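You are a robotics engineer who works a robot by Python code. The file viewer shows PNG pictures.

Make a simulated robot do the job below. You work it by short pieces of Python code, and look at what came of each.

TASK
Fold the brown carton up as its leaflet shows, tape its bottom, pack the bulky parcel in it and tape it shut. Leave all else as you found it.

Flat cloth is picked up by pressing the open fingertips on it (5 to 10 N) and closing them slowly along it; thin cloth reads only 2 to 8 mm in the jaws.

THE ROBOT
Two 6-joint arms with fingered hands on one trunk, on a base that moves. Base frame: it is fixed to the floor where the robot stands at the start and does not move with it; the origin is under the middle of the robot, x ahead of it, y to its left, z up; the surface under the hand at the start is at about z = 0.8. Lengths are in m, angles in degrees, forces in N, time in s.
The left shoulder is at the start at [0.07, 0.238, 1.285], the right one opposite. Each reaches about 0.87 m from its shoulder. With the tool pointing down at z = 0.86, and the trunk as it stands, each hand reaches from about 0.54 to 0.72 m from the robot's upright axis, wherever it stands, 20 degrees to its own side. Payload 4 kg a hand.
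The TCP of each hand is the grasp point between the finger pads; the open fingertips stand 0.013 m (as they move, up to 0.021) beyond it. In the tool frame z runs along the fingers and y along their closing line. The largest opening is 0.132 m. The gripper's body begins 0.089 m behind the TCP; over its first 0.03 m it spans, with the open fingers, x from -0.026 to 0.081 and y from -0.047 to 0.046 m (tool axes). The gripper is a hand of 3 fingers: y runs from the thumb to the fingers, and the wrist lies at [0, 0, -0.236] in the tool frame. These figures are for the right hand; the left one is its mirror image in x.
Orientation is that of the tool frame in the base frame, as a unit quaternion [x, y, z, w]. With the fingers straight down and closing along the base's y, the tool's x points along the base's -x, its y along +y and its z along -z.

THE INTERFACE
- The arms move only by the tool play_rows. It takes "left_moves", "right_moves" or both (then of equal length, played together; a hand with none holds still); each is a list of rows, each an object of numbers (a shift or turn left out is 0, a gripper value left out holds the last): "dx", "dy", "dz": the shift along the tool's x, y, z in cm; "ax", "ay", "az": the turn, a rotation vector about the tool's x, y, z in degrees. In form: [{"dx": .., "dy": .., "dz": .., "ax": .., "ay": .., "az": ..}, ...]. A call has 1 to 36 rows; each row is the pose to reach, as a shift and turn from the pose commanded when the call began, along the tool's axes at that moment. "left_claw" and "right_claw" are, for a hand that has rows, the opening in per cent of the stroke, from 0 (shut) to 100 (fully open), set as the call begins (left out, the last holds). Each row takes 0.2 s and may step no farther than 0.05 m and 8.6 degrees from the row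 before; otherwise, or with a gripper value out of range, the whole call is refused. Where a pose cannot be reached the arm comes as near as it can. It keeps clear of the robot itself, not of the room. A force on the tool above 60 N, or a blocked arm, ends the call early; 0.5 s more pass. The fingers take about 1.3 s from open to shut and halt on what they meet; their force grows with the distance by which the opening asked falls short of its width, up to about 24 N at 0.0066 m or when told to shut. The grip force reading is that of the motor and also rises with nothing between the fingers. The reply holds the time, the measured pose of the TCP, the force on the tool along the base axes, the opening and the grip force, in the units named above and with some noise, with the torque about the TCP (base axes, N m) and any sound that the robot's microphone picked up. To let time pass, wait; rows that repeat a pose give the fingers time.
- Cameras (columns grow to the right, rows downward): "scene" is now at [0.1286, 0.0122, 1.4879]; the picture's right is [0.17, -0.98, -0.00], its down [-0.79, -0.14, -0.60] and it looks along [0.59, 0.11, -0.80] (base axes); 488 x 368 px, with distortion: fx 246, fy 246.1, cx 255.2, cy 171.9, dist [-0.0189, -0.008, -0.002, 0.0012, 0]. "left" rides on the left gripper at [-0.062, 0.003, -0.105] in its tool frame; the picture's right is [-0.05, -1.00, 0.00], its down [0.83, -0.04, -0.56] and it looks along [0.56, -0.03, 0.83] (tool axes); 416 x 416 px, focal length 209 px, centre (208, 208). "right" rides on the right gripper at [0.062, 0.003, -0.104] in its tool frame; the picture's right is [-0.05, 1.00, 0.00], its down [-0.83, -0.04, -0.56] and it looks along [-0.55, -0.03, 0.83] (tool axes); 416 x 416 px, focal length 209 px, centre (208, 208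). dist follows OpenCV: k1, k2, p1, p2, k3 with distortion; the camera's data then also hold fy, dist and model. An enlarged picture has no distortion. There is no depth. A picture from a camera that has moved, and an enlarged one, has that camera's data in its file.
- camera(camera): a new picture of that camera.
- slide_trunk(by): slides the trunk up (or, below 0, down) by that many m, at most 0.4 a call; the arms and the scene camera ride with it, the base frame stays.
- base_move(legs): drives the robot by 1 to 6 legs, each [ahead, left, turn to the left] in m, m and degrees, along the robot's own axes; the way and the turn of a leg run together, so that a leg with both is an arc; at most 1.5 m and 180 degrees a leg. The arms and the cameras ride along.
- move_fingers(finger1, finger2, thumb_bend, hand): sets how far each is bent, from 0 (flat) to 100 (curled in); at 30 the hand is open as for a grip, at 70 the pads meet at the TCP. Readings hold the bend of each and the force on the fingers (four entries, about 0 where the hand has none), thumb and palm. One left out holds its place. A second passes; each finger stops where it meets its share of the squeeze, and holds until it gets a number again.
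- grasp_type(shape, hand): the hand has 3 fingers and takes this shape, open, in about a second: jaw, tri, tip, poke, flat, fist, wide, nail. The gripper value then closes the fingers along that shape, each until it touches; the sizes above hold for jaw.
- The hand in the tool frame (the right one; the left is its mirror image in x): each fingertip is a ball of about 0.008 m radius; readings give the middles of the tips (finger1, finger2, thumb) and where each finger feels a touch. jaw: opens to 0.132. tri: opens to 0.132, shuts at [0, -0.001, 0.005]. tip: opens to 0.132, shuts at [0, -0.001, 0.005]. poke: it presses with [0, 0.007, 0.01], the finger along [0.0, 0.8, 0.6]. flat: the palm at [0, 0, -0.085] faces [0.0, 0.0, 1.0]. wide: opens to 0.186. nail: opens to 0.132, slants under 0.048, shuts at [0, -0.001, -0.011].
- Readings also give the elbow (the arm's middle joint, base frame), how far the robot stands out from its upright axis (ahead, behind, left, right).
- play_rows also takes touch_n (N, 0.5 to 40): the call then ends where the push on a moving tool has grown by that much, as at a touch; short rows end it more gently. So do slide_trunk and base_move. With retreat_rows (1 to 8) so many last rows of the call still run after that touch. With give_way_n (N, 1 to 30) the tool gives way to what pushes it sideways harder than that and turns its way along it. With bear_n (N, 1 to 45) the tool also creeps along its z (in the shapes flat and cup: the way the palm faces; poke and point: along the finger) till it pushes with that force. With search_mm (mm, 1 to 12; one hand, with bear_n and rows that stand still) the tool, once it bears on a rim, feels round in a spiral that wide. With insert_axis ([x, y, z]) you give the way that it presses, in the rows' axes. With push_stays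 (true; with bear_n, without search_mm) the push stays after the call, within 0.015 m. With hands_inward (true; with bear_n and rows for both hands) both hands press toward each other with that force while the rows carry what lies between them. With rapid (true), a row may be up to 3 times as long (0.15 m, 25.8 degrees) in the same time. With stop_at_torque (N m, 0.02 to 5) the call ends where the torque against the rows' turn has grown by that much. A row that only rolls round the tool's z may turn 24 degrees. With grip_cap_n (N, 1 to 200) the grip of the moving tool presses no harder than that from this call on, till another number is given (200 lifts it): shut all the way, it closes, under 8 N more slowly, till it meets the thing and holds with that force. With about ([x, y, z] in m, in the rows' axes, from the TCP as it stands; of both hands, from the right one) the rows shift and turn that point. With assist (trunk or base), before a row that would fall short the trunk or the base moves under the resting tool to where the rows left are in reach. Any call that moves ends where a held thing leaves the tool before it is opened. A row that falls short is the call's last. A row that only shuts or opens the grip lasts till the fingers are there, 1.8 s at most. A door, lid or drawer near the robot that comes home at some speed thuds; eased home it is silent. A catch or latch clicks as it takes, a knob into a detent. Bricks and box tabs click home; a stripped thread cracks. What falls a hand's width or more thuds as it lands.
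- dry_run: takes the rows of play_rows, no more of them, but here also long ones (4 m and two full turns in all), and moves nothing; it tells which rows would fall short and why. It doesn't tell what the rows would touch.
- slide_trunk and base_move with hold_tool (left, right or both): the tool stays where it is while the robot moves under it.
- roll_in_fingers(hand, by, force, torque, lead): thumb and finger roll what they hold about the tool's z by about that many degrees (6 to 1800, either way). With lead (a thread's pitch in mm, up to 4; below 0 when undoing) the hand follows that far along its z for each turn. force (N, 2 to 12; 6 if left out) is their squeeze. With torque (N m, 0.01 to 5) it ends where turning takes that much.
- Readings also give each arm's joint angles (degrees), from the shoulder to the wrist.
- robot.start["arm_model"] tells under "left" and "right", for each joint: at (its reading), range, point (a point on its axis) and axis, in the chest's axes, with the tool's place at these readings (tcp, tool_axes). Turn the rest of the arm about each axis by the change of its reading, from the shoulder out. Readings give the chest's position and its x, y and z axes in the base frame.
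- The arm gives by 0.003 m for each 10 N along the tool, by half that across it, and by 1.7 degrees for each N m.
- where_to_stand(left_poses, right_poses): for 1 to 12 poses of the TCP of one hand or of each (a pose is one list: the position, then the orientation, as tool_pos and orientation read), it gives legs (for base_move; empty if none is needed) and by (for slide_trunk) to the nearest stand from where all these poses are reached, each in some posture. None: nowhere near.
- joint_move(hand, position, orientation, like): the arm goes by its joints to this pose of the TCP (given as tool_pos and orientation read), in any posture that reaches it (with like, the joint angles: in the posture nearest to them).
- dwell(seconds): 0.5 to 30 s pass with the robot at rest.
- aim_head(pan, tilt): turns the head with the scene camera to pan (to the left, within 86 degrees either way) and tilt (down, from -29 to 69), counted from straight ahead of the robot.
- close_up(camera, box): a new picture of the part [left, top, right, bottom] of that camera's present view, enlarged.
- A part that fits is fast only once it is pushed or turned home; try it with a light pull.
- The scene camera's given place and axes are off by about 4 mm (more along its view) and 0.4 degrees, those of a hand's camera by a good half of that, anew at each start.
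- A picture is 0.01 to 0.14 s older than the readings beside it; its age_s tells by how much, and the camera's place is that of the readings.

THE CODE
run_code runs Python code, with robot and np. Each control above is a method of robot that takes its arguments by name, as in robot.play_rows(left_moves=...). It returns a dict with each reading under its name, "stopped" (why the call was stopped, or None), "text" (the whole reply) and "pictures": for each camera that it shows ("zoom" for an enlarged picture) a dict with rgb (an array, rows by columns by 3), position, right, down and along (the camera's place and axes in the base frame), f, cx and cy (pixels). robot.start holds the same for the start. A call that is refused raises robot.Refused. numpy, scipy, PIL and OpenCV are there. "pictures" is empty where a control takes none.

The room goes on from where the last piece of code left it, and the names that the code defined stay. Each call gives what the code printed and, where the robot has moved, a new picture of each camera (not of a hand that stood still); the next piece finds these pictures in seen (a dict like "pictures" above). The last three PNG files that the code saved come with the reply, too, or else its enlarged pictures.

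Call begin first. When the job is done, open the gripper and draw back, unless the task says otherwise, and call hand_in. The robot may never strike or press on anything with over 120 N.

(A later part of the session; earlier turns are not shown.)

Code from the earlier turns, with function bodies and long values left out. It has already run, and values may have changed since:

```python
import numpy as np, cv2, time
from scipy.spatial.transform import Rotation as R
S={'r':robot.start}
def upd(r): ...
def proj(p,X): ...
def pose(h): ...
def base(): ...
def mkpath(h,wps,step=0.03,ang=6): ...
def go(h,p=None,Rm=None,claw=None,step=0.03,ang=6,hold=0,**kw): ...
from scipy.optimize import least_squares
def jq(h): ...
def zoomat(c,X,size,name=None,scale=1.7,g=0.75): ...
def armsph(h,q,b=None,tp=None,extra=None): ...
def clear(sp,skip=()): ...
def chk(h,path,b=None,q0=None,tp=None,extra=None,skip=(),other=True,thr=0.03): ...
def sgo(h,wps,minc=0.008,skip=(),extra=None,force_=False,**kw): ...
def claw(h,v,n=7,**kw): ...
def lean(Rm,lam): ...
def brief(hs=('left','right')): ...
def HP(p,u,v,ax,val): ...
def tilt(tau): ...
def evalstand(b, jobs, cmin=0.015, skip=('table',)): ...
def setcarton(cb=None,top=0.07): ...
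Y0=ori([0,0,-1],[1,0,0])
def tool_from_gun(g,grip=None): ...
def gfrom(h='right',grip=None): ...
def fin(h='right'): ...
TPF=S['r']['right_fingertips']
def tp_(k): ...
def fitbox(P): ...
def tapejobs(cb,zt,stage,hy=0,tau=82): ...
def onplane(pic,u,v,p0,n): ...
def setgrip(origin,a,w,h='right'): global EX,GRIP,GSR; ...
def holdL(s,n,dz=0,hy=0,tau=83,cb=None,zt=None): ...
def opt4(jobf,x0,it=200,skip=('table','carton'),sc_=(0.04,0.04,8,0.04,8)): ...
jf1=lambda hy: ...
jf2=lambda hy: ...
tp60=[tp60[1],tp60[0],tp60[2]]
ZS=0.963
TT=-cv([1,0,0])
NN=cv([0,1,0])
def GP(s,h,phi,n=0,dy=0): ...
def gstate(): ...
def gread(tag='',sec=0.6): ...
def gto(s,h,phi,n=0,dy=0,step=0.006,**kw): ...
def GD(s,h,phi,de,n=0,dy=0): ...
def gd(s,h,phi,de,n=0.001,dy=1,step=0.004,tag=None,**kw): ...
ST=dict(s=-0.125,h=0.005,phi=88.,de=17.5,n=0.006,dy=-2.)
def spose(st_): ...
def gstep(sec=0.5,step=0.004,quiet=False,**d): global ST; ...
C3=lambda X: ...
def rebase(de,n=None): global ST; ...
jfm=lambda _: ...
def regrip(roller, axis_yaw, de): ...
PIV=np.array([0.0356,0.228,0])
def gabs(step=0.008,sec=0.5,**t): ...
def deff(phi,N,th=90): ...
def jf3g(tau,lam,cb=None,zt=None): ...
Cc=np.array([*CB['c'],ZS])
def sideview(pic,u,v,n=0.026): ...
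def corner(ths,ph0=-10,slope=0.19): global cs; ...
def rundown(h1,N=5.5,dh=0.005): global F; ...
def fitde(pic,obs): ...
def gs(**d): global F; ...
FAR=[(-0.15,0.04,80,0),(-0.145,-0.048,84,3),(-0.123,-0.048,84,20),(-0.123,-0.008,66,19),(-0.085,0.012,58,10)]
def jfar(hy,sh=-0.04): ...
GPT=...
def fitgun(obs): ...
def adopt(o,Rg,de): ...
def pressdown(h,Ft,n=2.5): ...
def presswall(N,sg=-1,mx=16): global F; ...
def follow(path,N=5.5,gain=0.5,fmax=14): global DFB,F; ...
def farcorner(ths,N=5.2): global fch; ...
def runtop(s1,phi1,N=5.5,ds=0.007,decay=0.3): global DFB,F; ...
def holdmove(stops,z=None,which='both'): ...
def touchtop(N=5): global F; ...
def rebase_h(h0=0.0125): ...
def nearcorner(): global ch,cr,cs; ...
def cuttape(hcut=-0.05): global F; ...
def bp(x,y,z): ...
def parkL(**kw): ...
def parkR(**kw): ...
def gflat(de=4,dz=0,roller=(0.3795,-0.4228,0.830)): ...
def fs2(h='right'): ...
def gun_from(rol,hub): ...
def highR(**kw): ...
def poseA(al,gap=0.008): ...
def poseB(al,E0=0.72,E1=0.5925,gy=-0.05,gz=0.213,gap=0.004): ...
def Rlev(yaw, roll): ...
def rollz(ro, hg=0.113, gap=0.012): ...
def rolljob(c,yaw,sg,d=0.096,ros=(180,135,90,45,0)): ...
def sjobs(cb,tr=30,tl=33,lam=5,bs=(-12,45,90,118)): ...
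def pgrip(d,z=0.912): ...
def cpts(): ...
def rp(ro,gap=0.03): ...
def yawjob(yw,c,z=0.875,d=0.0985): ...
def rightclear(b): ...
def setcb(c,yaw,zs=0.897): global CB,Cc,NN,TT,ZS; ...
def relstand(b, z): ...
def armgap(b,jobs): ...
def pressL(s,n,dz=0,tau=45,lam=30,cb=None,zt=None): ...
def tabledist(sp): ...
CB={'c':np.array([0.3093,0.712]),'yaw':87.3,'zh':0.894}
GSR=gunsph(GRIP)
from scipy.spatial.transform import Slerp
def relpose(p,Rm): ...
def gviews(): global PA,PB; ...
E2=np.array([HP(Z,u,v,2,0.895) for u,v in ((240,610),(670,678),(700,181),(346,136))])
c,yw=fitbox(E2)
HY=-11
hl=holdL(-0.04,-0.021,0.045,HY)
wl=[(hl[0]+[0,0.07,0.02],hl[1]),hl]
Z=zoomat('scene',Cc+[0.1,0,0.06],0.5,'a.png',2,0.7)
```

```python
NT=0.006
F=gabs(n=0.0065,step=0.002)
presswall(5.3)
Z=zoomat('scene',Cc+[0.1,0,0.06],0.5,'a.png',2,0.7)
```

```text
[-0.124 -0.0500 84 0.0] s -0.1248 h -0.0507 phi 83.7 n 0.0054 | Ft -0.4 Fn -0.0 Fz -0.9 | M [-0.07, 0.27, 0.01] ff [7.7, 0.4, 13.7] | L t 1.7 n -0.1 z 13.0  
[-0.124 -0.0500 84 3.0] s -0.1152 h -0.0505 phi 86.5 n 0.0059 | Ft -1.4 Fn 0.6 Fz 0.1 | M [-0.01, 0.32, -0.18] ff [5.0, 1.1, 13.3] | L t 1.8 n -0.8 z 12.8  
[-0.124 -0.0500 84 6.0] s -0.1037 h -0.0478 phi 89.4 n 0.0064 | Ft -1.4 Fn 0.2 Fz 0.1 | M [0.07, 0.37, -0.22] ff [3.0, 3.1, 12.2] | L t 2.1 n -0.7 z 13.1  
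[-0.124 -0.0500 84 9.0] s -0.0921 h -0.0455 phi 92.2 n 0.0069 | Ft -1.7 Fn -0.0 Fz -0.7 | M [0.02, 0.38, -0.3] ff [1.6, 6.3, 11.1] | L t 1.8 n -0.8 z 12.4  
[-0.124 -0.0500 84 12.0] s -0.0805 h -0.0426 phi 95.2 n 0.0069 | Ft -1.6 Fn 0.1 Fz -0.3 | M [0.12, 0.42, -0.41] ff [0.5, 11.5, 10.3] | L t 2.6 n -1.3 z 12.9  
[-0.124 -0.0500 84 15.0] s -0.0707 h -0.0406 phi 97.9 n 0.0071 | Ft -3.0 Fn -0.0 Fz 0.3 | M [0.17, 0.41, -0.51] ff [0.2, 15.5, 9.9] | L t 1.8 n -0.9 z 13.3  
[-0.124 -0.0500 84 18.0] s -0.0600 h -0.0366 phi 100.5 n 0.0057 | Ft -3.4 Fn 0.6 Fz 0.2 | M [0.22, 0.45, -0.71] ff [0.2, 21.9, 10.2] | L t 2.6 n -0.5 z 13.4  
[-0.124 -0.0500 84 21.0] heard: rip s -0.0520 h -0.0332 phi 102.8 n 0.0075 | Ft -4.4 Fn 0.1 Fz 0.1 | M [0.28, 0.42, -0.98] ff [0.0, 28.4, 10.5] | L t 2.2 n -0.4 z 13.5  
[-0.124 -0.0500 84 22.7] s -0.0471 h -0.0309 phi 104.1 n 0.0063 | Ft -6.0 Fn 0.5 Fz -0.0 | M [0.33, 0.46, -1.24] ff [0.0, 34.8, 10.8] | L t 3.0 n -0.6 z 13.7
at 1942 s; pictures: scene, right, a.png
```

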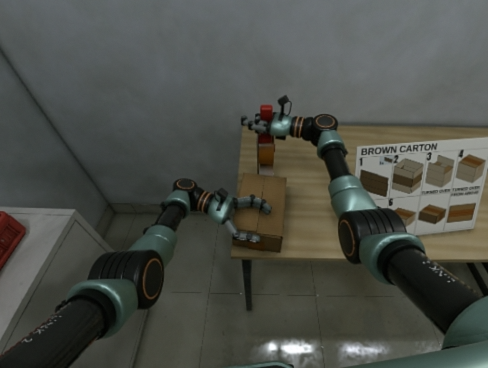

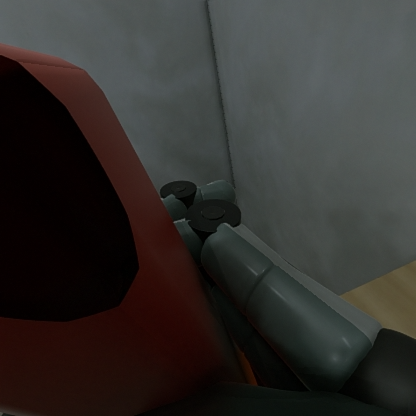

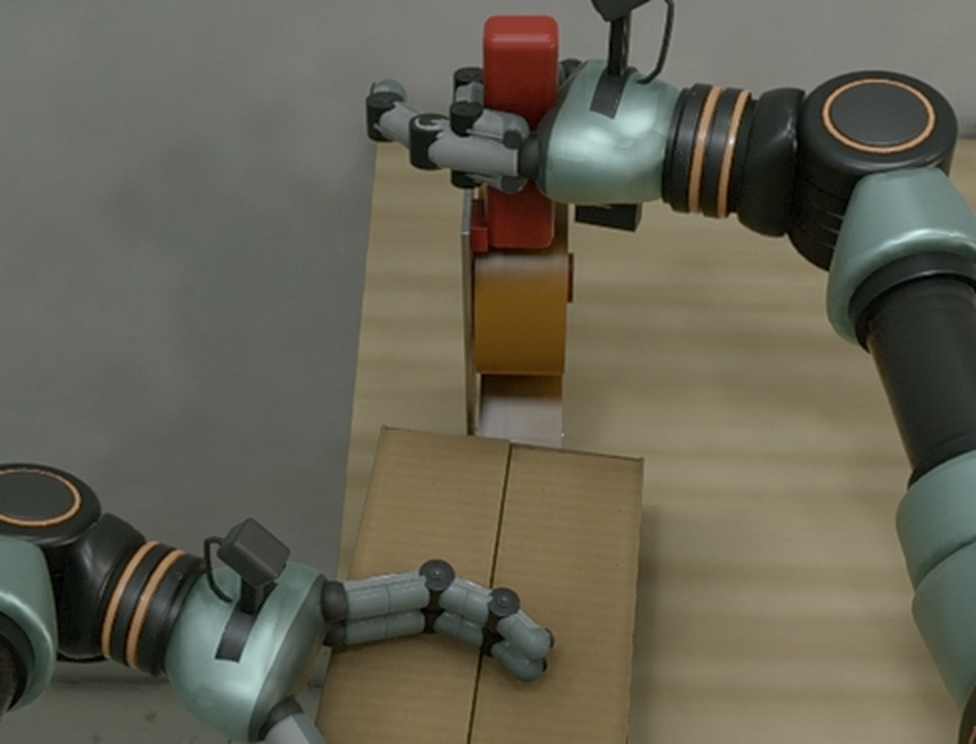

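```python
g=GP(ST['s'],ST['h'],ST['phi'],ST['n'],ST['dy'])
PB=zoomat('scene',g[0]+g[1].apply([0.02,0.16,0]),0.3,'a.png',2,0.6)
for k in GPT: print(k,(proj(PB,g[0]+g[1].apply(GPT[k]))[0]*2).round())
for P_ in ([0.0356-0.014,0.29,-0.01],[0.0356-0.014,0.29,0.01],[0.0614-0.056*0.75,0.105-0.056*0.66,-0.024],[0.0614-0.056*0.75,0.105-0.056*0.66,0.024],[0.0614,0.105,0.03]): print(P_,(proj(PB,g[0]+g[1].apply(P_))[0]*2).round())
```

```text
A [396. 326.]
B [424. 198.]
K [427. 424.]
f1 [394. 732.]
f2 [399. 720.]
rL [407. 722.]
rR [552. 740.]
[0.0216, 0.29, -0.01] [463.  35.]
[0.0216, 0.29, 0.01] [539.  41.]
[0.0194, 0.06803999999999999, -0.024] [419. 560.]
[0.0194, 0.06803999999999999, 0.024] [560. 576.]
[0.0614, 0.105, 0.03] [597. 412.]
at 1942 s; pictures: a.png
```

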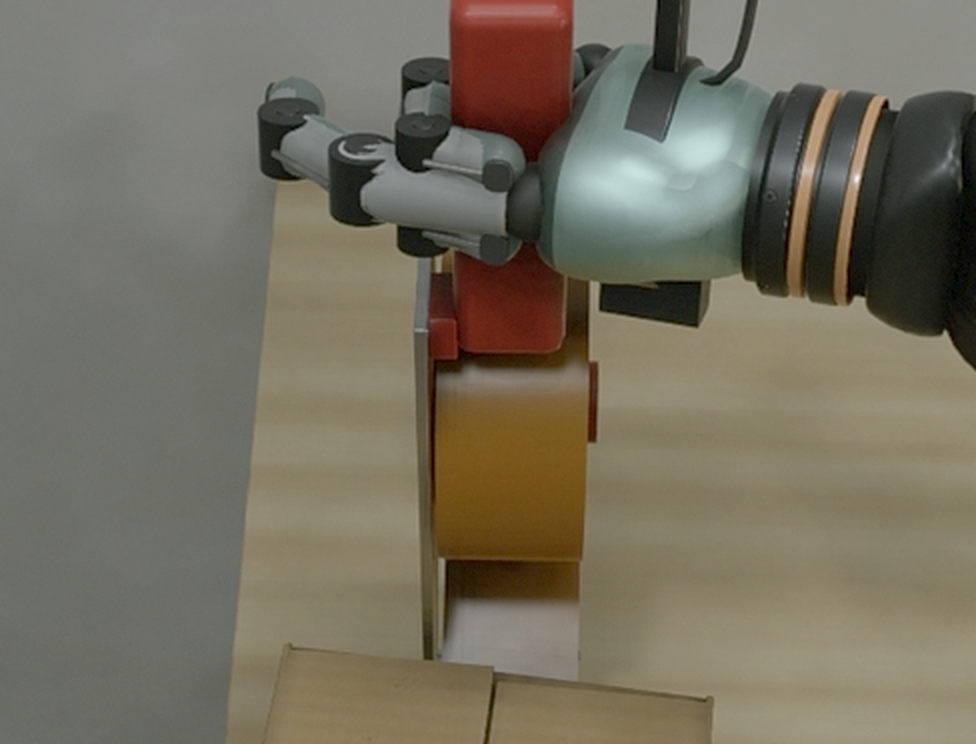

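```python
def rollsil(o,Rg,cam_,w,Rr=0.056,sg=1):
    c=Rg.inv().apply(cam_-o)[:2]-[0.0614,0.105];d=np.linalg.norm(c);al=np.arctan2(c[1],c[0]);be=np.arccos(Rr/d)
    P=[np.array([0.0614+Rr*np.cos(al+s*be),0.105+Rr*np.sin(al+s*be),w]) for s in (1,-1)]
    P=min(P,key=lambda p:p[1]);return o+Rg.apply(P)
def fitloaded(pic,A,sL,sR,hub,sfix=None,hfix=None):
    g=GP(ST['s'],ST['h'],ST['phi'],ST['n'],ST['dy']);gm=gfrom();pv=gm[0]+gm[1].apply(PIV);sc=pic['scale'];cp=np.array(pic['position'])
    def pose_(x):
        Rg=g[1]*R.from_rotvec(x[:3]);return pv+x[3:6]-Rg.apply(PIV),Rg
    def res(x):
        o,Rg=pose_(x);r=[]
        if A is not None: r+=list(proj(pic,o+Rg.apply(GPT['A']))[0]*sc-A)
        r+=list(proj(pic,rollsil(o,Rg,cp,-0.024,x[6]))[0]*sc-sL)+list(proj(pic,rollsil(o,Rg,cp,0.024,x[6]))[0]*sc-sR)
        if hub is not None: r+=list((proj(pic,o+Rg.apply([0.0614,0.105,0.03]))[0]*sc-hub)*0.5)
        r+=list(x[3:6]/0.002)+[(x[6]-0.056)/0.001]
        c=C3(o)
        if sfix is not None: r.append((c[0]-sfix)/0.001)
        if hfix is not None: r.append((c[1]-hfix)/0.001)
        return np.array(r)
    r=least_squares(res,[0,0,0,0,0,0,0.056]);o,Rg=pose_(r.x);w=Rg.apply([0,0,1])
    print('res',res(r.x).round(1).tolist());print('rot u,a,w',np.degrees(r.x[:3]).round(1),'shift',r.x[3:].round(4),'roller',np.round(C3(o),4),'w',np.round([w@TT,w@NN,w[2]],3))
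    return o,Rg,np.degrees(r.x[:3])
o,Rg,rv=fitloaded(PB,np.array([415,331]),np.array([440,558]),np.array([582,562]),np.array([597,402]),sfix=-0.123)
```

```text
res [-0.1, -0.2, -1.4, 1.7, 0.1, -0.9, 2.5, -0.8, 0.1, -0.5, 0.1, -2.4, -0.6]
rot u,a,w [-0.6  7.1 -0.7] shift [ 0.0002 -0.001   0.0001  0.0536] roller [-0.1236 -0.0486 -0.0037] w [-0.097 -0.995  0.023]
at 1942 s; pictures: none, as the robot has not moved
```

```python
dem=gstate()[2]-np.degrees(np.arctan2(Rg.apply([0,1,0])[2],Rg.apply([0,1,0])@TT));print(dem)
dec=ST['de'];adopt(o,Rg,dem);ST['de']=dec;ST={k:float(v) for k,v in ST.items()}
NT=0.0
F=gabs(dy=ST['dy']-3.5,n=ST['n']+0.001,step=0.003)
F=gabs(dy=-1.5,n=ST['n']+0.001,step=0.003)
g=GP(ST['s'],ST['h'],ST['phi'],ST['n'],ST['dy'])
PB=zoomat('scene',g[0]+g[1].apply([0.02,0.14,0]),0.3,'a.png',2,0.6);print(ST)
```

```text
19.494971191645988
[ 0.0655  0.2363 -0.0737] [[-0.093, 0.956, 0.278], [0.996, 0.086, 0.036], [0.01, 0.28, -0.96]]
{'s': -0.1231, 'h': -0.0487, 'phi': np.float64(84.749), 'de': np.float64(19.495), 'n': 0.0015, 'dy': np.float64(5.5576)}
[-0.123 -0.0487 85 22.7] s -0.0466 h -0.0326 phi 104.5 n -0.0053 | Ft -5.3 Fn -0.4 Fz -0.4 | M [0.35, 0.44, -1.04] ff [0.0, 31.4, 11.0] | L t 2.7 n 0.0 z 13.9  
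[-0.123 -0.0487 85 22.7] s -0.0462 h -0.0329 phi 104.3 n 0.0018 | Ft -4.7 Fn -0.4 Fz -0.1 | M [0.37, 0.47, -1.02] ff [0.0, 31.3, 11.2] | L t 2.9 n -0.8 z 13.4  
{'s': -0.12306542843701929, 'h': -0.04867335391804317, 'phi': 84.74902151111495, 'de': 22.66488689122752, 'n': 0.003495345358334407, 'dy': -1.5}
at 1945 s; pictures: scene, right, a.png
```

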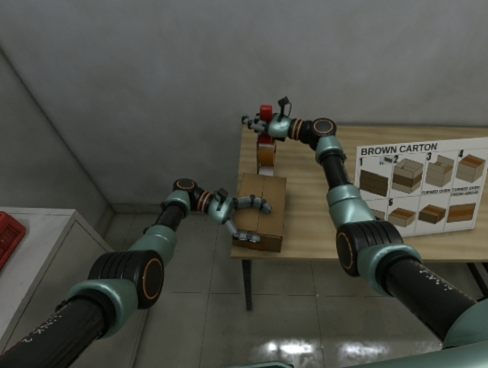

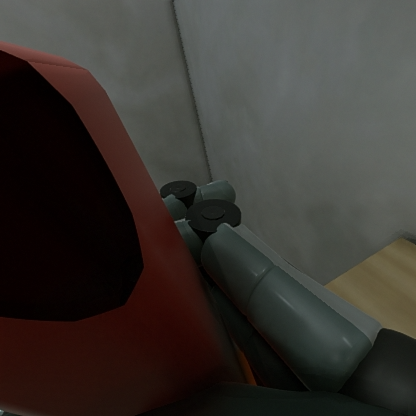

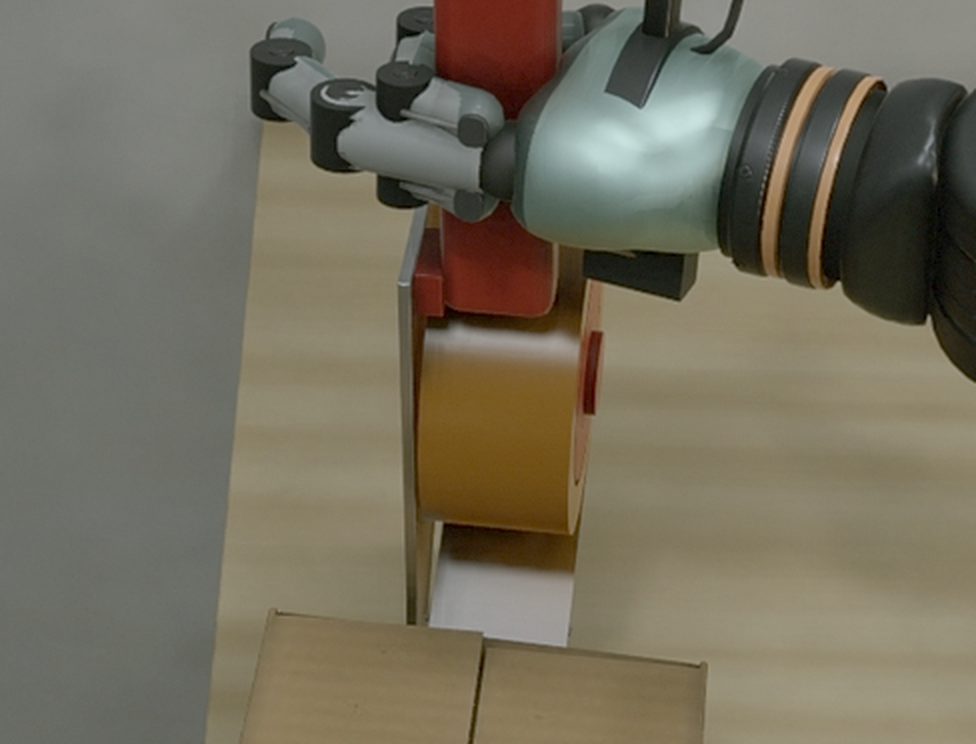

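```python
NT=0.007
bb=(*base(),S['r']['chest position'][2])
print(chk('right',[tool_from_gun(GD(*x,0.006,-1)) for x in FAR[2:]+[(-0.058,0.012,58,12),(-0.058,0.026,58,10)]],bb,jq('right'),TPF,GSR,skip=('carton',),thr=0.05))
F=gstep(de=0.7)
DFB=ST['de']-deff(ST['phi'],5.5,180);print(DFB)
hs=np.linspace(ST['h'],-0.005,10)[1:];phs=np.linspace(ST['phi'],65,10)[1:]
follow([(-0.1235,h_,p_,180) for h_,p_ in zip(hs,phs)])
Z=zoomat('scene',Cc+[0.1,0,0.06],0.4,'a.png',2,0.7)
```

```text
{'err': np.float64(0.0), 'marg': np.float64(16.3), 'q': [15.0, -7.0, 0.0, 105.0, 76.0, -62.0, 3.0], 'near': {'leaflet': 0.041}}
[-0.123 -0.0487 85 23.4] s -0.0449 h -0.0323 phi 104.8 n 0.0003 | Ft -5.0 Fn -0.4 Fz -0.0 | M [0.44, 0.56, -1.12] ff [0.0, 34.9, 11.4] | L t 2.8 n -0.7 z 13.8  
0.6348159327388636
[-0.123 -0.0438 83 23.9] heard: snap, rip s -0.0439 h -0.0296 phi 103.2 n 0.0022 | Ft -5.5 Fn -0.2 Fz -0.2 | M [0.46, 0.63, -1.15] ff [0.0, 36.3, 11.5] | L t 3.3 n -0.0 z 13.3  
      N 5.5 dir 182 (plan 180) dfb 1.3
[-0.123 -0.0390 80 23.6] s -0.0425 h -0.0283 phi 101.0 n 0.0044 | Ft -4.9 Fn -0.9 Fz -0.1 | M [0.36, 0.54, -1.07] ff [0.0, 35.2, 11.6] | L t 3.1 n -0.4 z 13.8  
      N 4.9 dir 181 (plan 180) dfb 1.3
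[-0.123 -0.0341 78 24.2] heard: rip s -0.0404 h -0.0256 phi 99.3 n 0.0041 | Ft -6.1 Fn -0.3 Fz 0.2 | M [0.46, 0.55, -1.2] ff [0.0, 38.2, 11.8] | L t 3.0 n -0.5 z 13.2  
      N 6.1 dir 178 (plan 180) dfb 2.1
[-0.123 -0.0293 76 23.1] s -0.0414 h -0.0247 phi 96.5 n 0.0053 | Ft -4.5 Fn -0.3 Fz -0.2 | M [0.37, 0.55, -0.98] ff [0.0, 33.1, 11.9] | L t 2.4 n -0.1 z 13.3  
      N 4.5 dir 182 (plan 180) dfb 1.2
[-0.123 -0.0244 74 24.3] s -0.0385 h -0.0228 phi 94.8 n 0.0055 | Ft -5.7 Fn -0.8 Fz 0.2 | M [0.39, 0.6, -1.17] ff [0.0, 37.3, 12.3] | L t 2.8 n -0.4 z 13.3  
      N 5.7 dir 177 (plan 180) dfb 2.7
[-0.123 -0.0196 72 23.7] s -0.0415 h -0.0192 phi 92.3 n 0.0058 | Ft -5.4 Fn 0.2 Fz -0.3 | M [0.37, 0.66, -0.97] ff [0.1, 34.5, 12.4] | L t 2.7 n -0.2 z 13.3  
      N 5.4 dir 184 (plan 180) dfb 2.4
[-0.123 -0.0147 69 23.5] heard: rip s -0.0401 h -0.0197 phi 90.3 n 0.0088 | Ft -5.2 Fn -0.3 Fz 0.1 | M [0.36, 0.62, -0.99] ff [0.1, 34.8, 12.6] | L t 2.9 n -0.7 z 12.9  
      N 5.2 dir 179 (plan 180) dfb 2.5
[-0.123 -0.0099 67 23.5] s -0.0407 h -0.0178 phi 87.7 n 0.0072 | Ft -5.5 Fn -0.1 Fz -0.3 | M [0.35, 0.63, -0.95] ff [0.1, 34.1, 12.7] | L t 2.0 n -0.1 z 13.6  
      N 5.5 dir 183 (plan 180) dfb 2.9
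[-0.123 -0.0050 65 23.2] s -0.0422 h -0.0157 phi 85.6 n 0.0076 | Ft -5.2 Fn -0.4 Fz -0.5 | M [0.3, 0.62, -0.96] ff [0.0, 33.1, 12.9] | L t 2.9 n -0.1 z 13.6  
      N 5.2 dir 185 (plan 180) dfb 3.0
at 1959 s; pictures: scene, right, a.png
```

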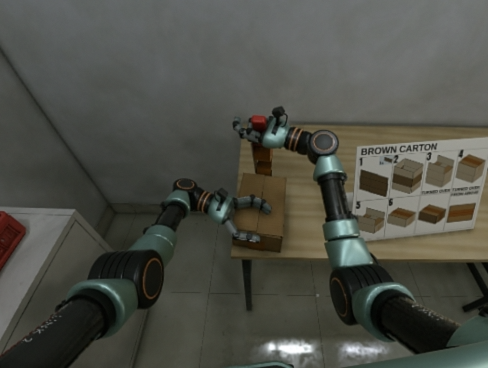

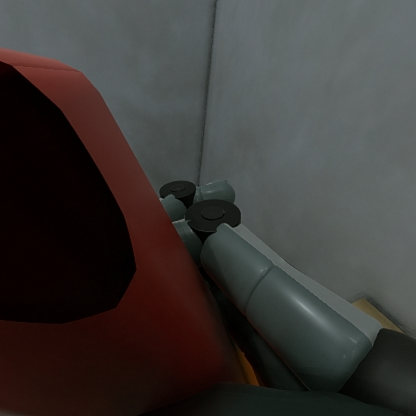

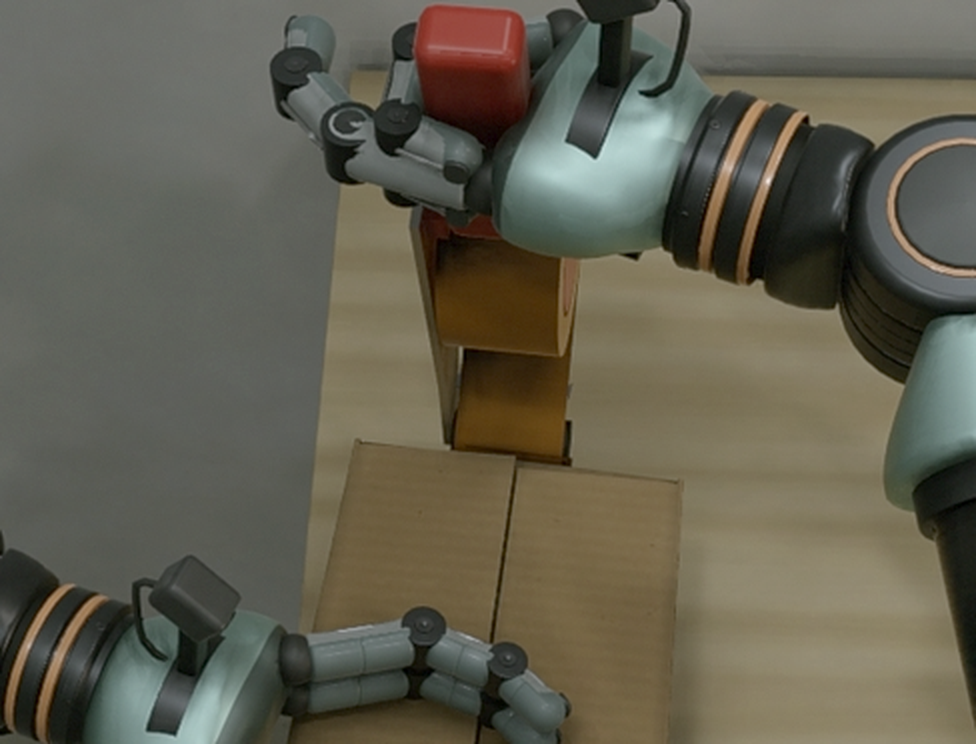

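```python
fch=-0.003
farcorner([174,162,150,138,126,114,102,92])
Z=zoomat('scene',Cc+[0.1,0,0.04],0.3,'a.png',2,0.7)
```

```text
[-0.124 -0.0014 64 22.5] s -0.0423 h -0.0136 phi 83.7 n 0.0082 | Ft -4.0 Fn -0.0 Fz 0.4 | M [0.23, 0.49, -0.73] ff [0.0, 29.5, 12.8] | L t 2.6 n -0.3 z 13.2  
      N 4.1 dir 174 (plan 174) dfb 3.0
[-0.123 0.0017 63 24.5] heard: rip s -0.0369 h -0.0113 phi 84.3 n 0.0073 | Ft -5.1 Fn 0.1 Fz 3.0 | M [0.24, 0.55, -0.98] ff [0.0, 36.4, 13.2] | L t 1.7 n -0.2 z 12.9  
      N 5.9 dir 149 (plan 162) dfb 4.7
[-0.122 0.0033 62 23.1] s -0.0403 h -0.0112 phi 82.7 n 0.0066 | Ft -3.4 Fn -0.1 Fz 4.2 | M [0.22, 0.3, -0.75] ff [0.0, 30.8, 13.2] | L t 1.9 n -0.3 z 12.7  
      N 5.4 dir 129 (plan 150) dfb 3.6
[-0.120 0.0047 61 21.9] s -0.0398 h -0.0113 phi 81.0 n 0.0076 | Ft -3.8 Fn 0.1 Fz 1.5 | M [0.19, 0.41, -0.62] ff [0.0, 27.6, 13.2] | L t 2.0 n -1.1 z 12.3  
      N 4.1 dir 159 (plan 138) dfb 3.3
[-0.118 0.0080 60 21.8] s -0.0396 h -0.0090 phi 80.1 n 0.0076 | Ft -3.6 Fn 0.4 Fz 1.8 | M [0.19, 0.47, -0.61] ff [0.0, 27.4, 13.2] | L t 1.2 n 0.5 z 13.1  
      N 4.1 dir 154 (plan 126) dfb 4.8
[-0.115 0.0107 60 21.1] s -0.0363 h -0.0060 phi 79.0 n 0.0071 | Ft -2.7 Fn 0.3 Fz 2.9 | M [0.12, 0.3, -0.48] ff [0.0, 25.8, 13.2] | L t 2.0 n -1.4 z 12.7  
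      N 3.9 dir 133 (plan 114) dfb 6.0
[-0.112 0.0129 59 19.7] s -0.0378 h -0.0071 phi 77.4 n 0.0082 | Ft -0.2 Fn 0.3 Fz 5.5 | M [0.07, 0.09, -0.24] ff [0.1, 21.1, 13.1] | L t 0.9 n -0.7 z 11.6  
      N 5.5 dir 92 (plan 102) dfb 7.0
[-0.110 0.0131 58 17.3] s -0.0452 h -0.0068 phi 74.3 n 0.0069 | Ft -0.5 Fn -0.0 Fz 2.1 | M [-0.04, 0.22, -0.05] ff [0.0, 14.6, 12.9] | L t 0.2 n -0.5 z 11.6  
      N 2.2 dir 104 (plan 92) dfb 6.8
contact weak
at 1970 s; pictures: scene, right, a.png
```

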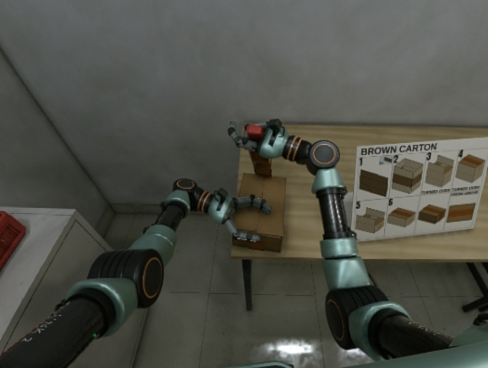

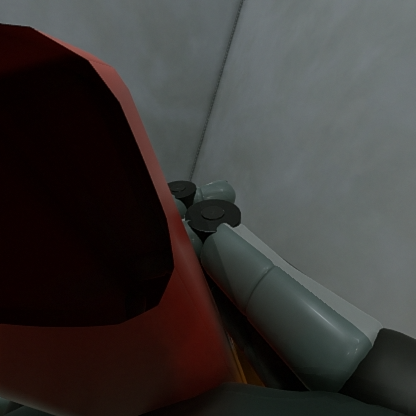

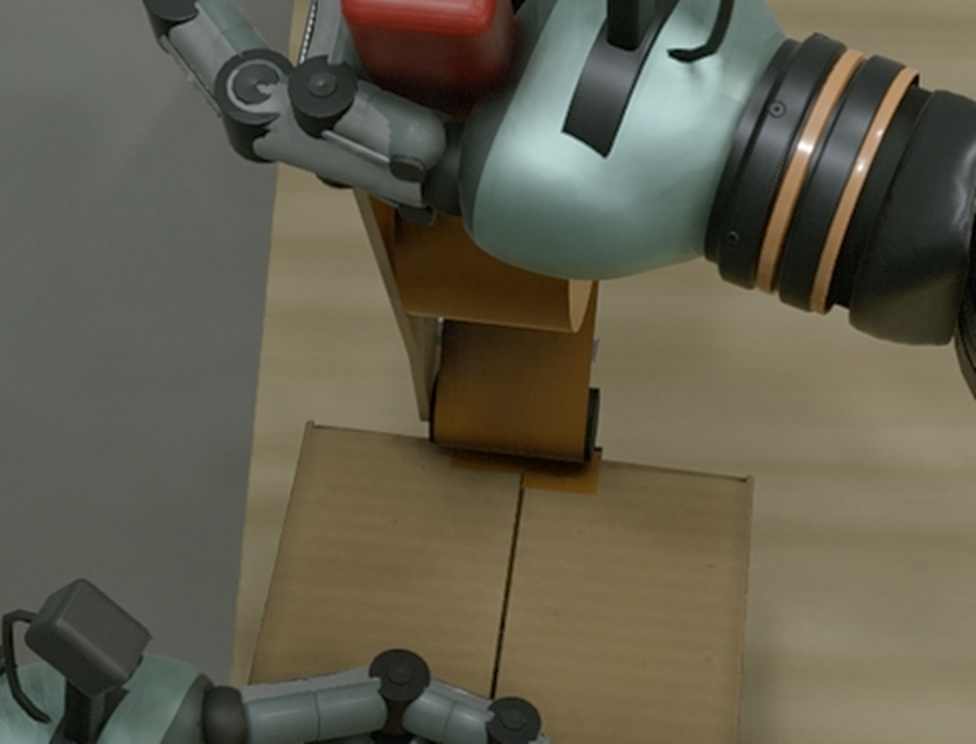

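```python
for k in range(4):
    if F[2]>4.3: break
    F=gstep(h=-0.001)
runtop(-0.098,58,ds=.003,decay=0)
runtop(-0.082,58,ds=0.005,decay=0.3)
Z=zoomat('scene',Cc+[0.07,0,0.04],0.3,'a.png',2,0.7)
```

```text
[-0.110 0.0121 58 17.3] s -0.0453 h -0.0067 phi 74.3 n 0.0069 | Ft -0.7 Fn 0.1 Fz 2.3 | M [0.02, 0.23, -0.07] ff [0.0, 14.4, 12.7] | L t 0.3 n -0.5 z 11.3  
[-0.110 0.0111 58 17.3] s -0.0474 h -0.0082 phi 74.1 n 0.0062 | Ft -0.6 Fn 0.1 Fz 2.3 | M [0.03, 0.22, -0.1] ff [0.1, 15.5, 12.8] | L t 0.5 n -0.7 z 12.4  
[-0.110 0.0101 58 17.3] s -0.0472 h -0.0096 phi 74.1 n 0.0067 | Ft -1.0 Fn 0.3 Fz 2.7 | M [0.03, 0.19, -0.17] ff [0.0, 16.3, 12.9] | L t 0.4 n -0.8 z 11.7  
[-0.110 0.0091 58 17.3] s -0.0466 h -0.0106 phi 74.0 n 0.0071 | Ft -1.5 Fn 0.0 Fz 2.5 | M [0.04, 0.22, -0.19] ff [0.1, 16.8, 13.0] | L t 0.4 n -0.6 z 12.0  
[-0.107 0.0069 58 17.3] s -0.0458 h -0.0126 phi 73.7 n 0.0052 | Ft -2.0 Fn 0.6 Fz 2.6 | M [0.07, 0.3, -0.32] ff [0.0, 19.6, 13.1] | L t 0.5 n -0.8 z 12.3  
[-0.104 0.0050 58 17.3] s -0.0445 h -0.0147 phi 73.5 n 0.0058 | Ft -2.1 Fn 0.0 Fz 3.1 | M [0.15, 0.31, -0.45] ff [0.0, 22.0, 13.2] | L t 0.5 n -0.6 z 12.2  
[-0.101 0.0035 58 17.3] s -0.0423 h -0.0163 phi 73.2 n 0.0060 | Ft -2.4 Fn -0.0 Fz 3.2 | M [0.17, 0.32, -0.59] ff [0.1, 24.4, 13.5] | L t 0.5 n -0.8 z 12.1  
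[-0.098 0.0022 58 17.3] s -0.0412 h -0.0166 phi 72.9 n 0.0046 | Ft -2.9 Fn 0.5 Fz 4.4 | M [0.22, 0.35, -0.68] ff [0.0, 27.6, 13.7] | L t 0.6 n -0.7 z 11.9  
[-0.094 0.0021 58 17.0] s -0.0378 h -0.0176 phi 72.4 n 0.0052 | Ft -3.4 Fn -0.2 Fz 4.1 | M [0.21, 0.26, -0.78] ff [0.1, 29.0, 13.9] | L t 0.6 n -0.3 z 12.2  
[-0.090 0.0020 58 16.7] s -0.0316 h -0.0147 phi 72.7 n 0.0069 | Ft -0.8 Fn -0.0 Fz 7.3 | M [0.12, 0.09, -0.7] ff [0.0, 29.9, 14.0] | L t 0.2 n -0.8 z 11.0  
[-0.086 0.0035 58 16.4] s -0.0268 h -0.0141 phi 72.8 n 0.0047 | Ft -0.4 Fn -0.2 Fz 7.1 | M [0.1, -0.03, -0.49] ff [0.1, 24.9, 13.9] | L t -0.2 n -0.6 z 10.9  
[-0.082 0.0049 58 16.1] s -0.0238 h -0.0141 phi 72.7 n 0.0050 | Ft -0.1 Fn -0.3 Fz 6.5 | M [0.09, 0.02, -0.44] ff [0.0, 23.6, 13.9] | L t -0.4 n -0.7 z 11.0
at 1983 s; pictures: scene, right, a.png
```

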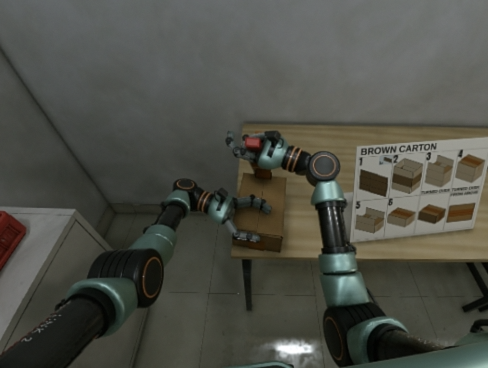

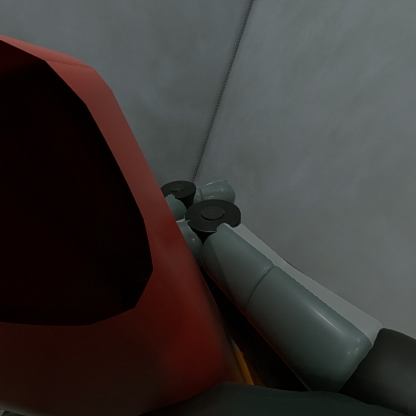

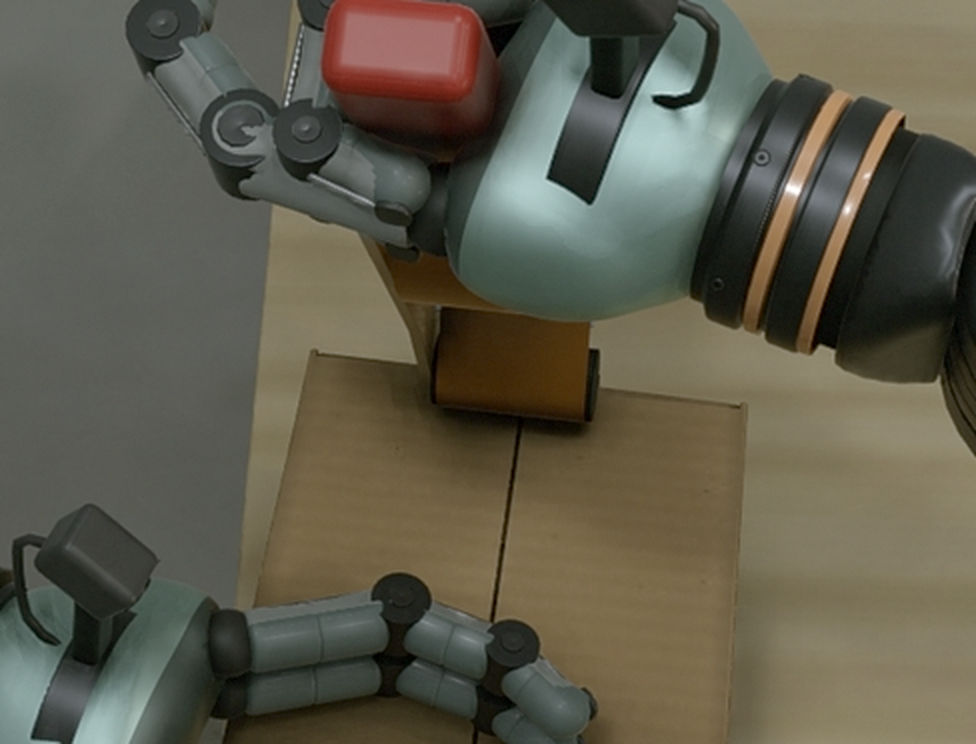

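```python
print('roller right end',np.round(C3(HP(Z,593,384,2,ZS+0.012)),4))
runtop(-0.055,58,ds=0.005,decay=0.4)
Z=zoomat('scene',Cc+[0.05,0,0.04],0.3,'a.png',2,0.7)
```

```text
roller right end [-0.0967  0.012  -0.0219]
[-0.077 0.0057 58 15.7] heard: rip s -0.0201 h -0.0146 phi 72.2 n 0.0055 | Ft -0.5 Fn -0.2 Fz 5.1 | M [0.04, 0.05, -0.33] ff [0.0, 20.4, 13.8] | L t -0.2 n -0.7 z 11.2  
[-0.073 0.0054 58 15.3] s -0.0165 h -0.0123 phi 72.2 n 0.0048 | Ft -0.4 Fn 0.2 Fz 5.1 | M [0.03, 0.06, -0.23] ff [0.1, 19.4, 13.7] | L t -0.3 n -0.7 z 11.1  
[-0.069 0.0051 58 14.9] s -0.0136 h -0.0125 phi 71.8 n 0.0039 | Ft -0.2 Fn -0.3 Fz 4.9 | M [0.05, 0.04, -0.28] ff [0.0, 19.2, 13.7] | L t -0.1 n -0.9 z 11.3  
[-0.064 0.0046 58 14.5] s -0.0111 h -0.0128 phi 71.3 n 0.0056 | Ft -0.3 Fn 0.5 Fz 5.2 | M [0.03, 0.02, -0.23] ff [0.0, 18.5, 13.7] | L t 0.2 n -1.5 z 10.7  
[-0.059 0.0044 58 14.1] s -0.0081 h -0.0127 phi 70.9 n 0.0039 | Ft -0.4 Fn 0.4 Fz 4.4 | M [0.03, 0.09, -0.23] ff [0.0, 18.4, 13.7] | L t -0.3 n -0.7 z 10.8  
[-0.055 0.0034 58 13.7] heard: rip s -0.0036 h -0.0148 phi 70.7 n 0.0036 | Ft 0.2 Fn -0.2 Fz 5.6 | M [0.01, 0.0, -0.25] ff [0.0, 18.2, 13.7] | L t -0.4 n -1.0 z 11.0
at 1990 s; pictures: scene, right, a.png
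```

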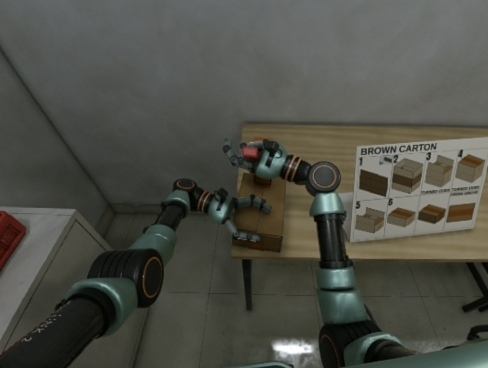

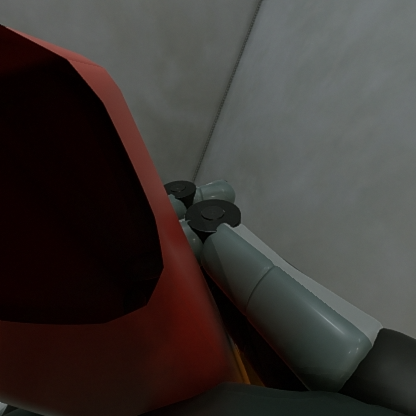

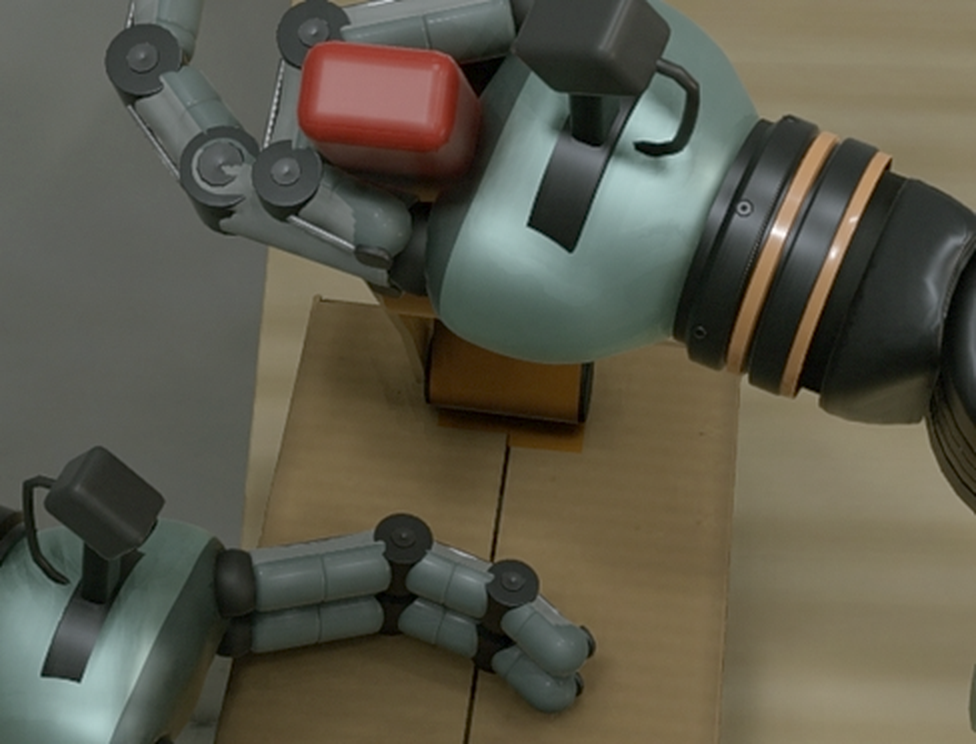

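```python
p,Rm=pose('left')
go('left',p+[0,0,0.025],Rm,step=0.004,hold=1);F=gread()
LP=relpose((0.33,0.93,1.08),lean(tilt(-55)*Y0,20));print(LP[0])
wl=[(p+[0,0.07,0.04],Rm),(p+[0.02,0.15,0.06],Rm),LP]
print(chk('left',mkpath('left',wl,0.02,8),thr=0.06))
sgo('left',wl,step=0.015,ang=4);F=gread()
Z=zoomat('scene',Cc+[0.0,0,0.02],0.36,'a.png',2,0.7)
bN=relstand((-0.375,1.0,-13),1.12);bM=relstand((-0.29,0.92,-13),1.12);print(np.round(bM,3),np.round(bN,3))
for h,ps,q0,tp,ex in jf3g(70,22): print('   ',h,chk(h,ps,bN,q0,tp,ex,skip=('carton',),thr=0.06))
print(evalstand(bN,jf3g(70,22),skip=('table','carton')))
for b_ in ((bM[0],bM[1],base()[2],1.29),(*bM[:3],1.29),bM,bN):
    print(np.round(b_,2),evalstand(b_,[('right',[pose('right')],jq('right'),TPF,GSR)],skip=('table','carton')),evalstand(b_,[('left',[pose('left')],jq('left'),tp60,None)],skip=('table','carton')))
```

```text
s -0.0046 h -0.0148 phi 70.5 n 0.0034 | Ft 0.4 Fn 0.1 Fz 6.5 | M [0.02, -0.1, -0.22] ff [0.1, 18.7, 13.9] | L t -0.2 n 0.0 z 0.4  
[0.28312894 0.96106083 1.0135    ]
{'err': np.float64(0.0099), 'marg': np.float64(0.0), 'q': [22.0, 16.0, 0.0, 97.0, 72.0, -93.0, 8.0], 'near': {'carton': 0.018}}
DRY left hand would fall short: row 4 (row 4: joint 5 at its end (1 is at the shoulder); short by 0.032 m and 0.0 degrees; another posture of the arm reaches the last pose; with assist the robot looks for a place from which the rows are in reach)
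{'err': np.float64(0.0099), 'marg': np.float64(0.0), 'q': [22.0, 16.0, 0.0, 97.0, 72.0, -93.0, 8.0], 'near': {'carton': 0.018}}
Traceback (most recent call last):
  File "code336", line 6, in <module>
    sgo('left',wl,step=0.015,ang=4);F=gread()
    ~~~^^^^^^^^^^^^^^^^^^^^^^^^^^^^
  File "code20", line 59, in sgo
    if not force_ and (bad or not ok(h,wps)): print(c); raise RuntimeError('not safe / reachable')
                                                        ^^^^^^^^^^^^^^^^^^^^^^^^^^^^^^^^^^^^^^^^^^
RuntimeError: not safe / reachable
at 1993 s; pictures: scene, left
```

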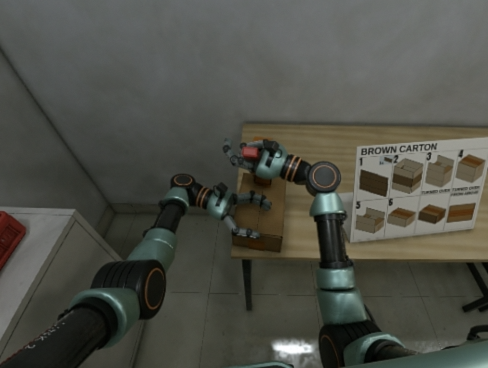

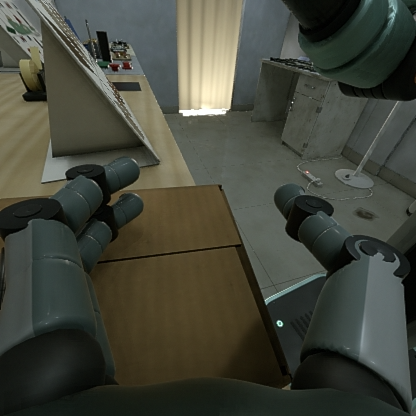

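```python
p,Rm=pose('left');sl=Slerp([0,1],R.concatenate([Rm,LP[1]]))
wl=[(p+[0.005,0.04,0.015],sl(0.2)),(p+[0.02,0.12,0.04],sl(0.6)),LP]
print(chk('left',mkpath('left',wl,0.02,8),thr=0.09))
sgo('left',wl,step=0.015,ang=4);F=gread()
Z=zoomat('scene',Cc+[0.0,0,0.02],0.36,'a.png',2,0.7)
bN=relstand((-0.375,1.0,-13),1.12);bM=relstand((-0.29,0.92,-13),1.12);print(np.round(bM,3),np.round(bN,3))
for h,ps,q0,tp,ex in jf3g(70,22): print('   ',h,chk(h,ps,bN,q0,tp,ex,skip=('carton',),thr=0.06))
print(evalstand(bN,jf3g(70,22),skip=('table','carton')))
for b_ in ((bM[0],bM[1],base()[2],1.29),(*bM[:3],1.29),bM,bN):
    print(np.round(b_,2),evalstand(b_,[('right',[pose('right')],jq('right'),TPF,GSR)],skip=('table','carton')),evalstand(b_,[('left',[pose('left')],jq('left'),tp60,None)],skip=('table','carton')))
```

```text
{'err': np.float64(0.0), 'marg': np.float64(9.4), 'q': [22.0, 16.0, 0.0, 97.0, 72.0, -93.0, 8.0], 'near': {'carton': 0.019, 'other': 0.071}}
near {'carton': 0.019}
 s -0.0055 h -0.0138 phi 70.4 n 0.0046 | Ft 0.3 Fn -0.4 Fz 5.9 | M [0.05, -0.03, -0.26] ff [0.0, 18.9, 13.8] | L t -0.1 n 0.1 z -0.2  
[-0.328  0.855 -4.1    1.054] [-0.424  0.921 -4.1    1.054]
    right {'err': np.float64(0.0001), 'marg': np.float64(21.5), 'q': [35.0, 5.0, 0.0, 105.0, 93.0, -71.0, 3.0], 'near': {'table': -0.005}}
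    left {'err': np.float64(0.0001), 'marg': np.float64(9.3), 'q': [63.0, -14.0, 0.0, 40.0, 56.0, -66.0, 2.0], 'near': {}}
(np.float64(11.467664918803017), [[[84, 3, 0, 23, 93, -75, -8], [45, 4, 0, 93, 92, -72, 5], [8, 6, 0, 115, 107, -76, -53], [3, 4, 0, 101, 110, -90, -97], [3, 4, 0, 94, 109, -92, -104], [35, 5, 0, 105, 93, -71, 3]], [[63, -14, 0, 40, 56, -66, 2]]])
[-0.33  0.86  8.5   1.29] (np.float64(35.34854196760098), [[[25, 12, 0, 86, 96, -60, -4]]]) (np.float64(14.389333145650793), [[[34, -4, 0, 79, 51, -91, 3]]])
[-0.33  0.86 -4.1   1.29] (np.float64(12.908217006980818), [[[35, -6, 0, 70, 85, -69, -10]]]) (np.float64(30.470964523166145), [[[24, 16, 0, 93, 65, -85, 14]]])
[-0.33  0.86 -4.1   1.05] (np.float64(19.967752378149264), [[[55, -6, 0, 80, 74, -72, 22]]]) (np.float64(11.34024247097446), [[[51, 17, 0, 97, 69, -104, 39]]])
[-0.42  0.92 -4.1   1.05] (np.float64(24.194796104493236), [[[76, 1, 0, 36, 89, -72, -2]]]) (np.float64(17.918993142920357), [[[64, 4, 0, 70, 53, -97, 25]]])
at 1997 s; pictures: scene, left, a.png
```

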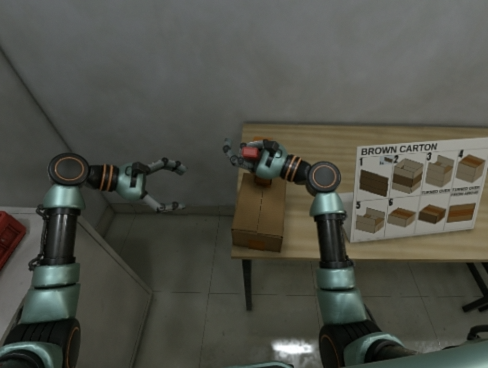

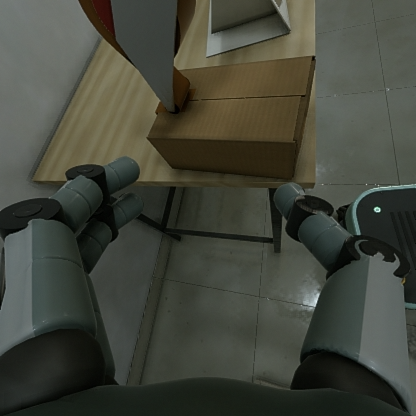

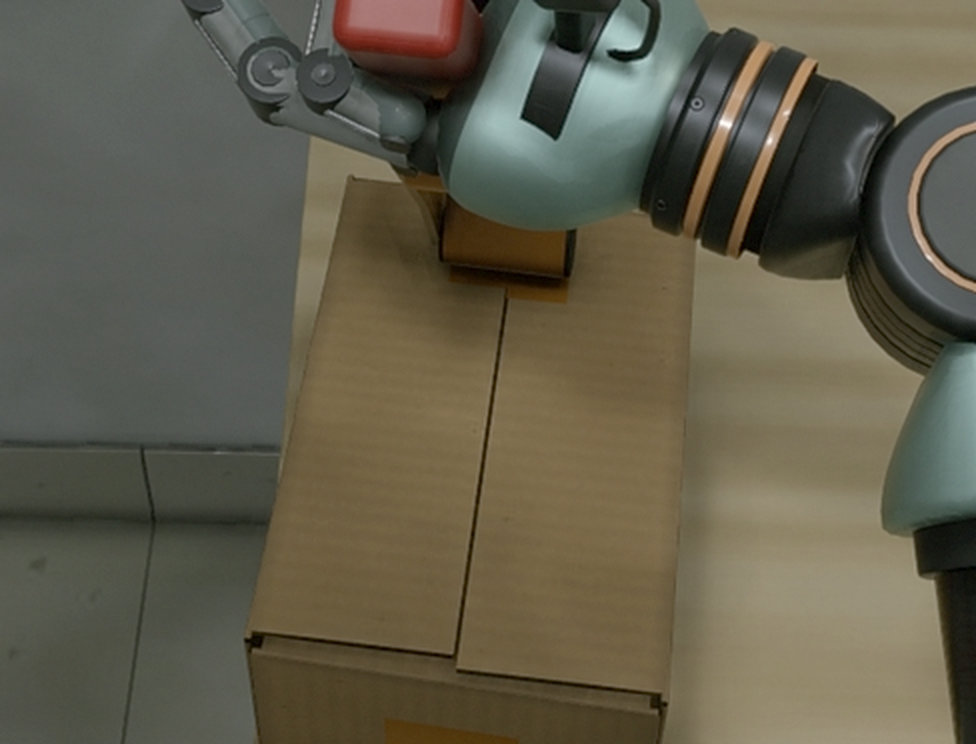

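```python
F=gstep(h=0.014,de=-2)
if F[2]>1.0: F=gstep(h=0.006)
holdmove([bM[:3]],1.054);F=gread()
holdmove([bN[:3]]);F=gread()
upd(robot.aim_head(pan=-9,tilt=25))
gviews()
```

```text
[-0.055 0.0174 58 11.7] s -0.0116 h -0.0008 phi 69.0 n 0.0080 | Ft 0.1 Fn -0.0 Fz 1.7 | M [-0.01, 0.12, 0.11] ff [0.9, 7.3, 14.5] | L t -0.0 n -0.4 z 0.0  
[-0.055 0.0234 58 11.7] s -0.0100 h 0.0049 phi 69.1 n 0.0096 | Ft -0.0 Fn -0.2 Fz 0.5 | M [-0.1, 0.15, 0.23] ff [2.9, 4.1, 14.5] | L t 0.1 n 0.2 z -0.2  
[-0.328  0.853 -3.7  ] 1.0539 None {'left': [0.0008, 0.0037, -0.001], 'right': [0.0015, 0.0013, -0.0007]}
 s -0.0119 h 0.0044 phi 69.1 n 0.0104 | Ft 0.4 Fn -0.0 Fz 3.0 | M [-0.05, 0.06, 0.1] ff [3.2, 4.1, 14.9] | L t 0.1 n 0.1 z -0.0  
[-0.422  0.919 -3.8  ] 1.0556 None {'left': [-0.0015, -0.0038, -0.0012], 'right': [-0.0006, -0.0023, 0.0012]}
 s -0.0119 h 0.0058 phi 69.0 n 0.0077 | Ft 0.2 Fn -0.0 Fz 3.9 | M [-0.02, 0.04, 0.02] ff [3.2, 4.1, 15.0] | L t 0.0 n 0.1 z 0.1  
A [ 481. -429.] [408. 198.]
B [ 119. -517.] [399.  92.]
K [302. 188.] [406. 304.]
f1 [572. 455.] [422. 580.]
f2 [545. 461.] [421. 571.]
rL [560. 444.] [430. 570.]
rR [601. 330.] [561. 562.]
at 2016 s; pictures: scene, right, a.png, b.png
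```

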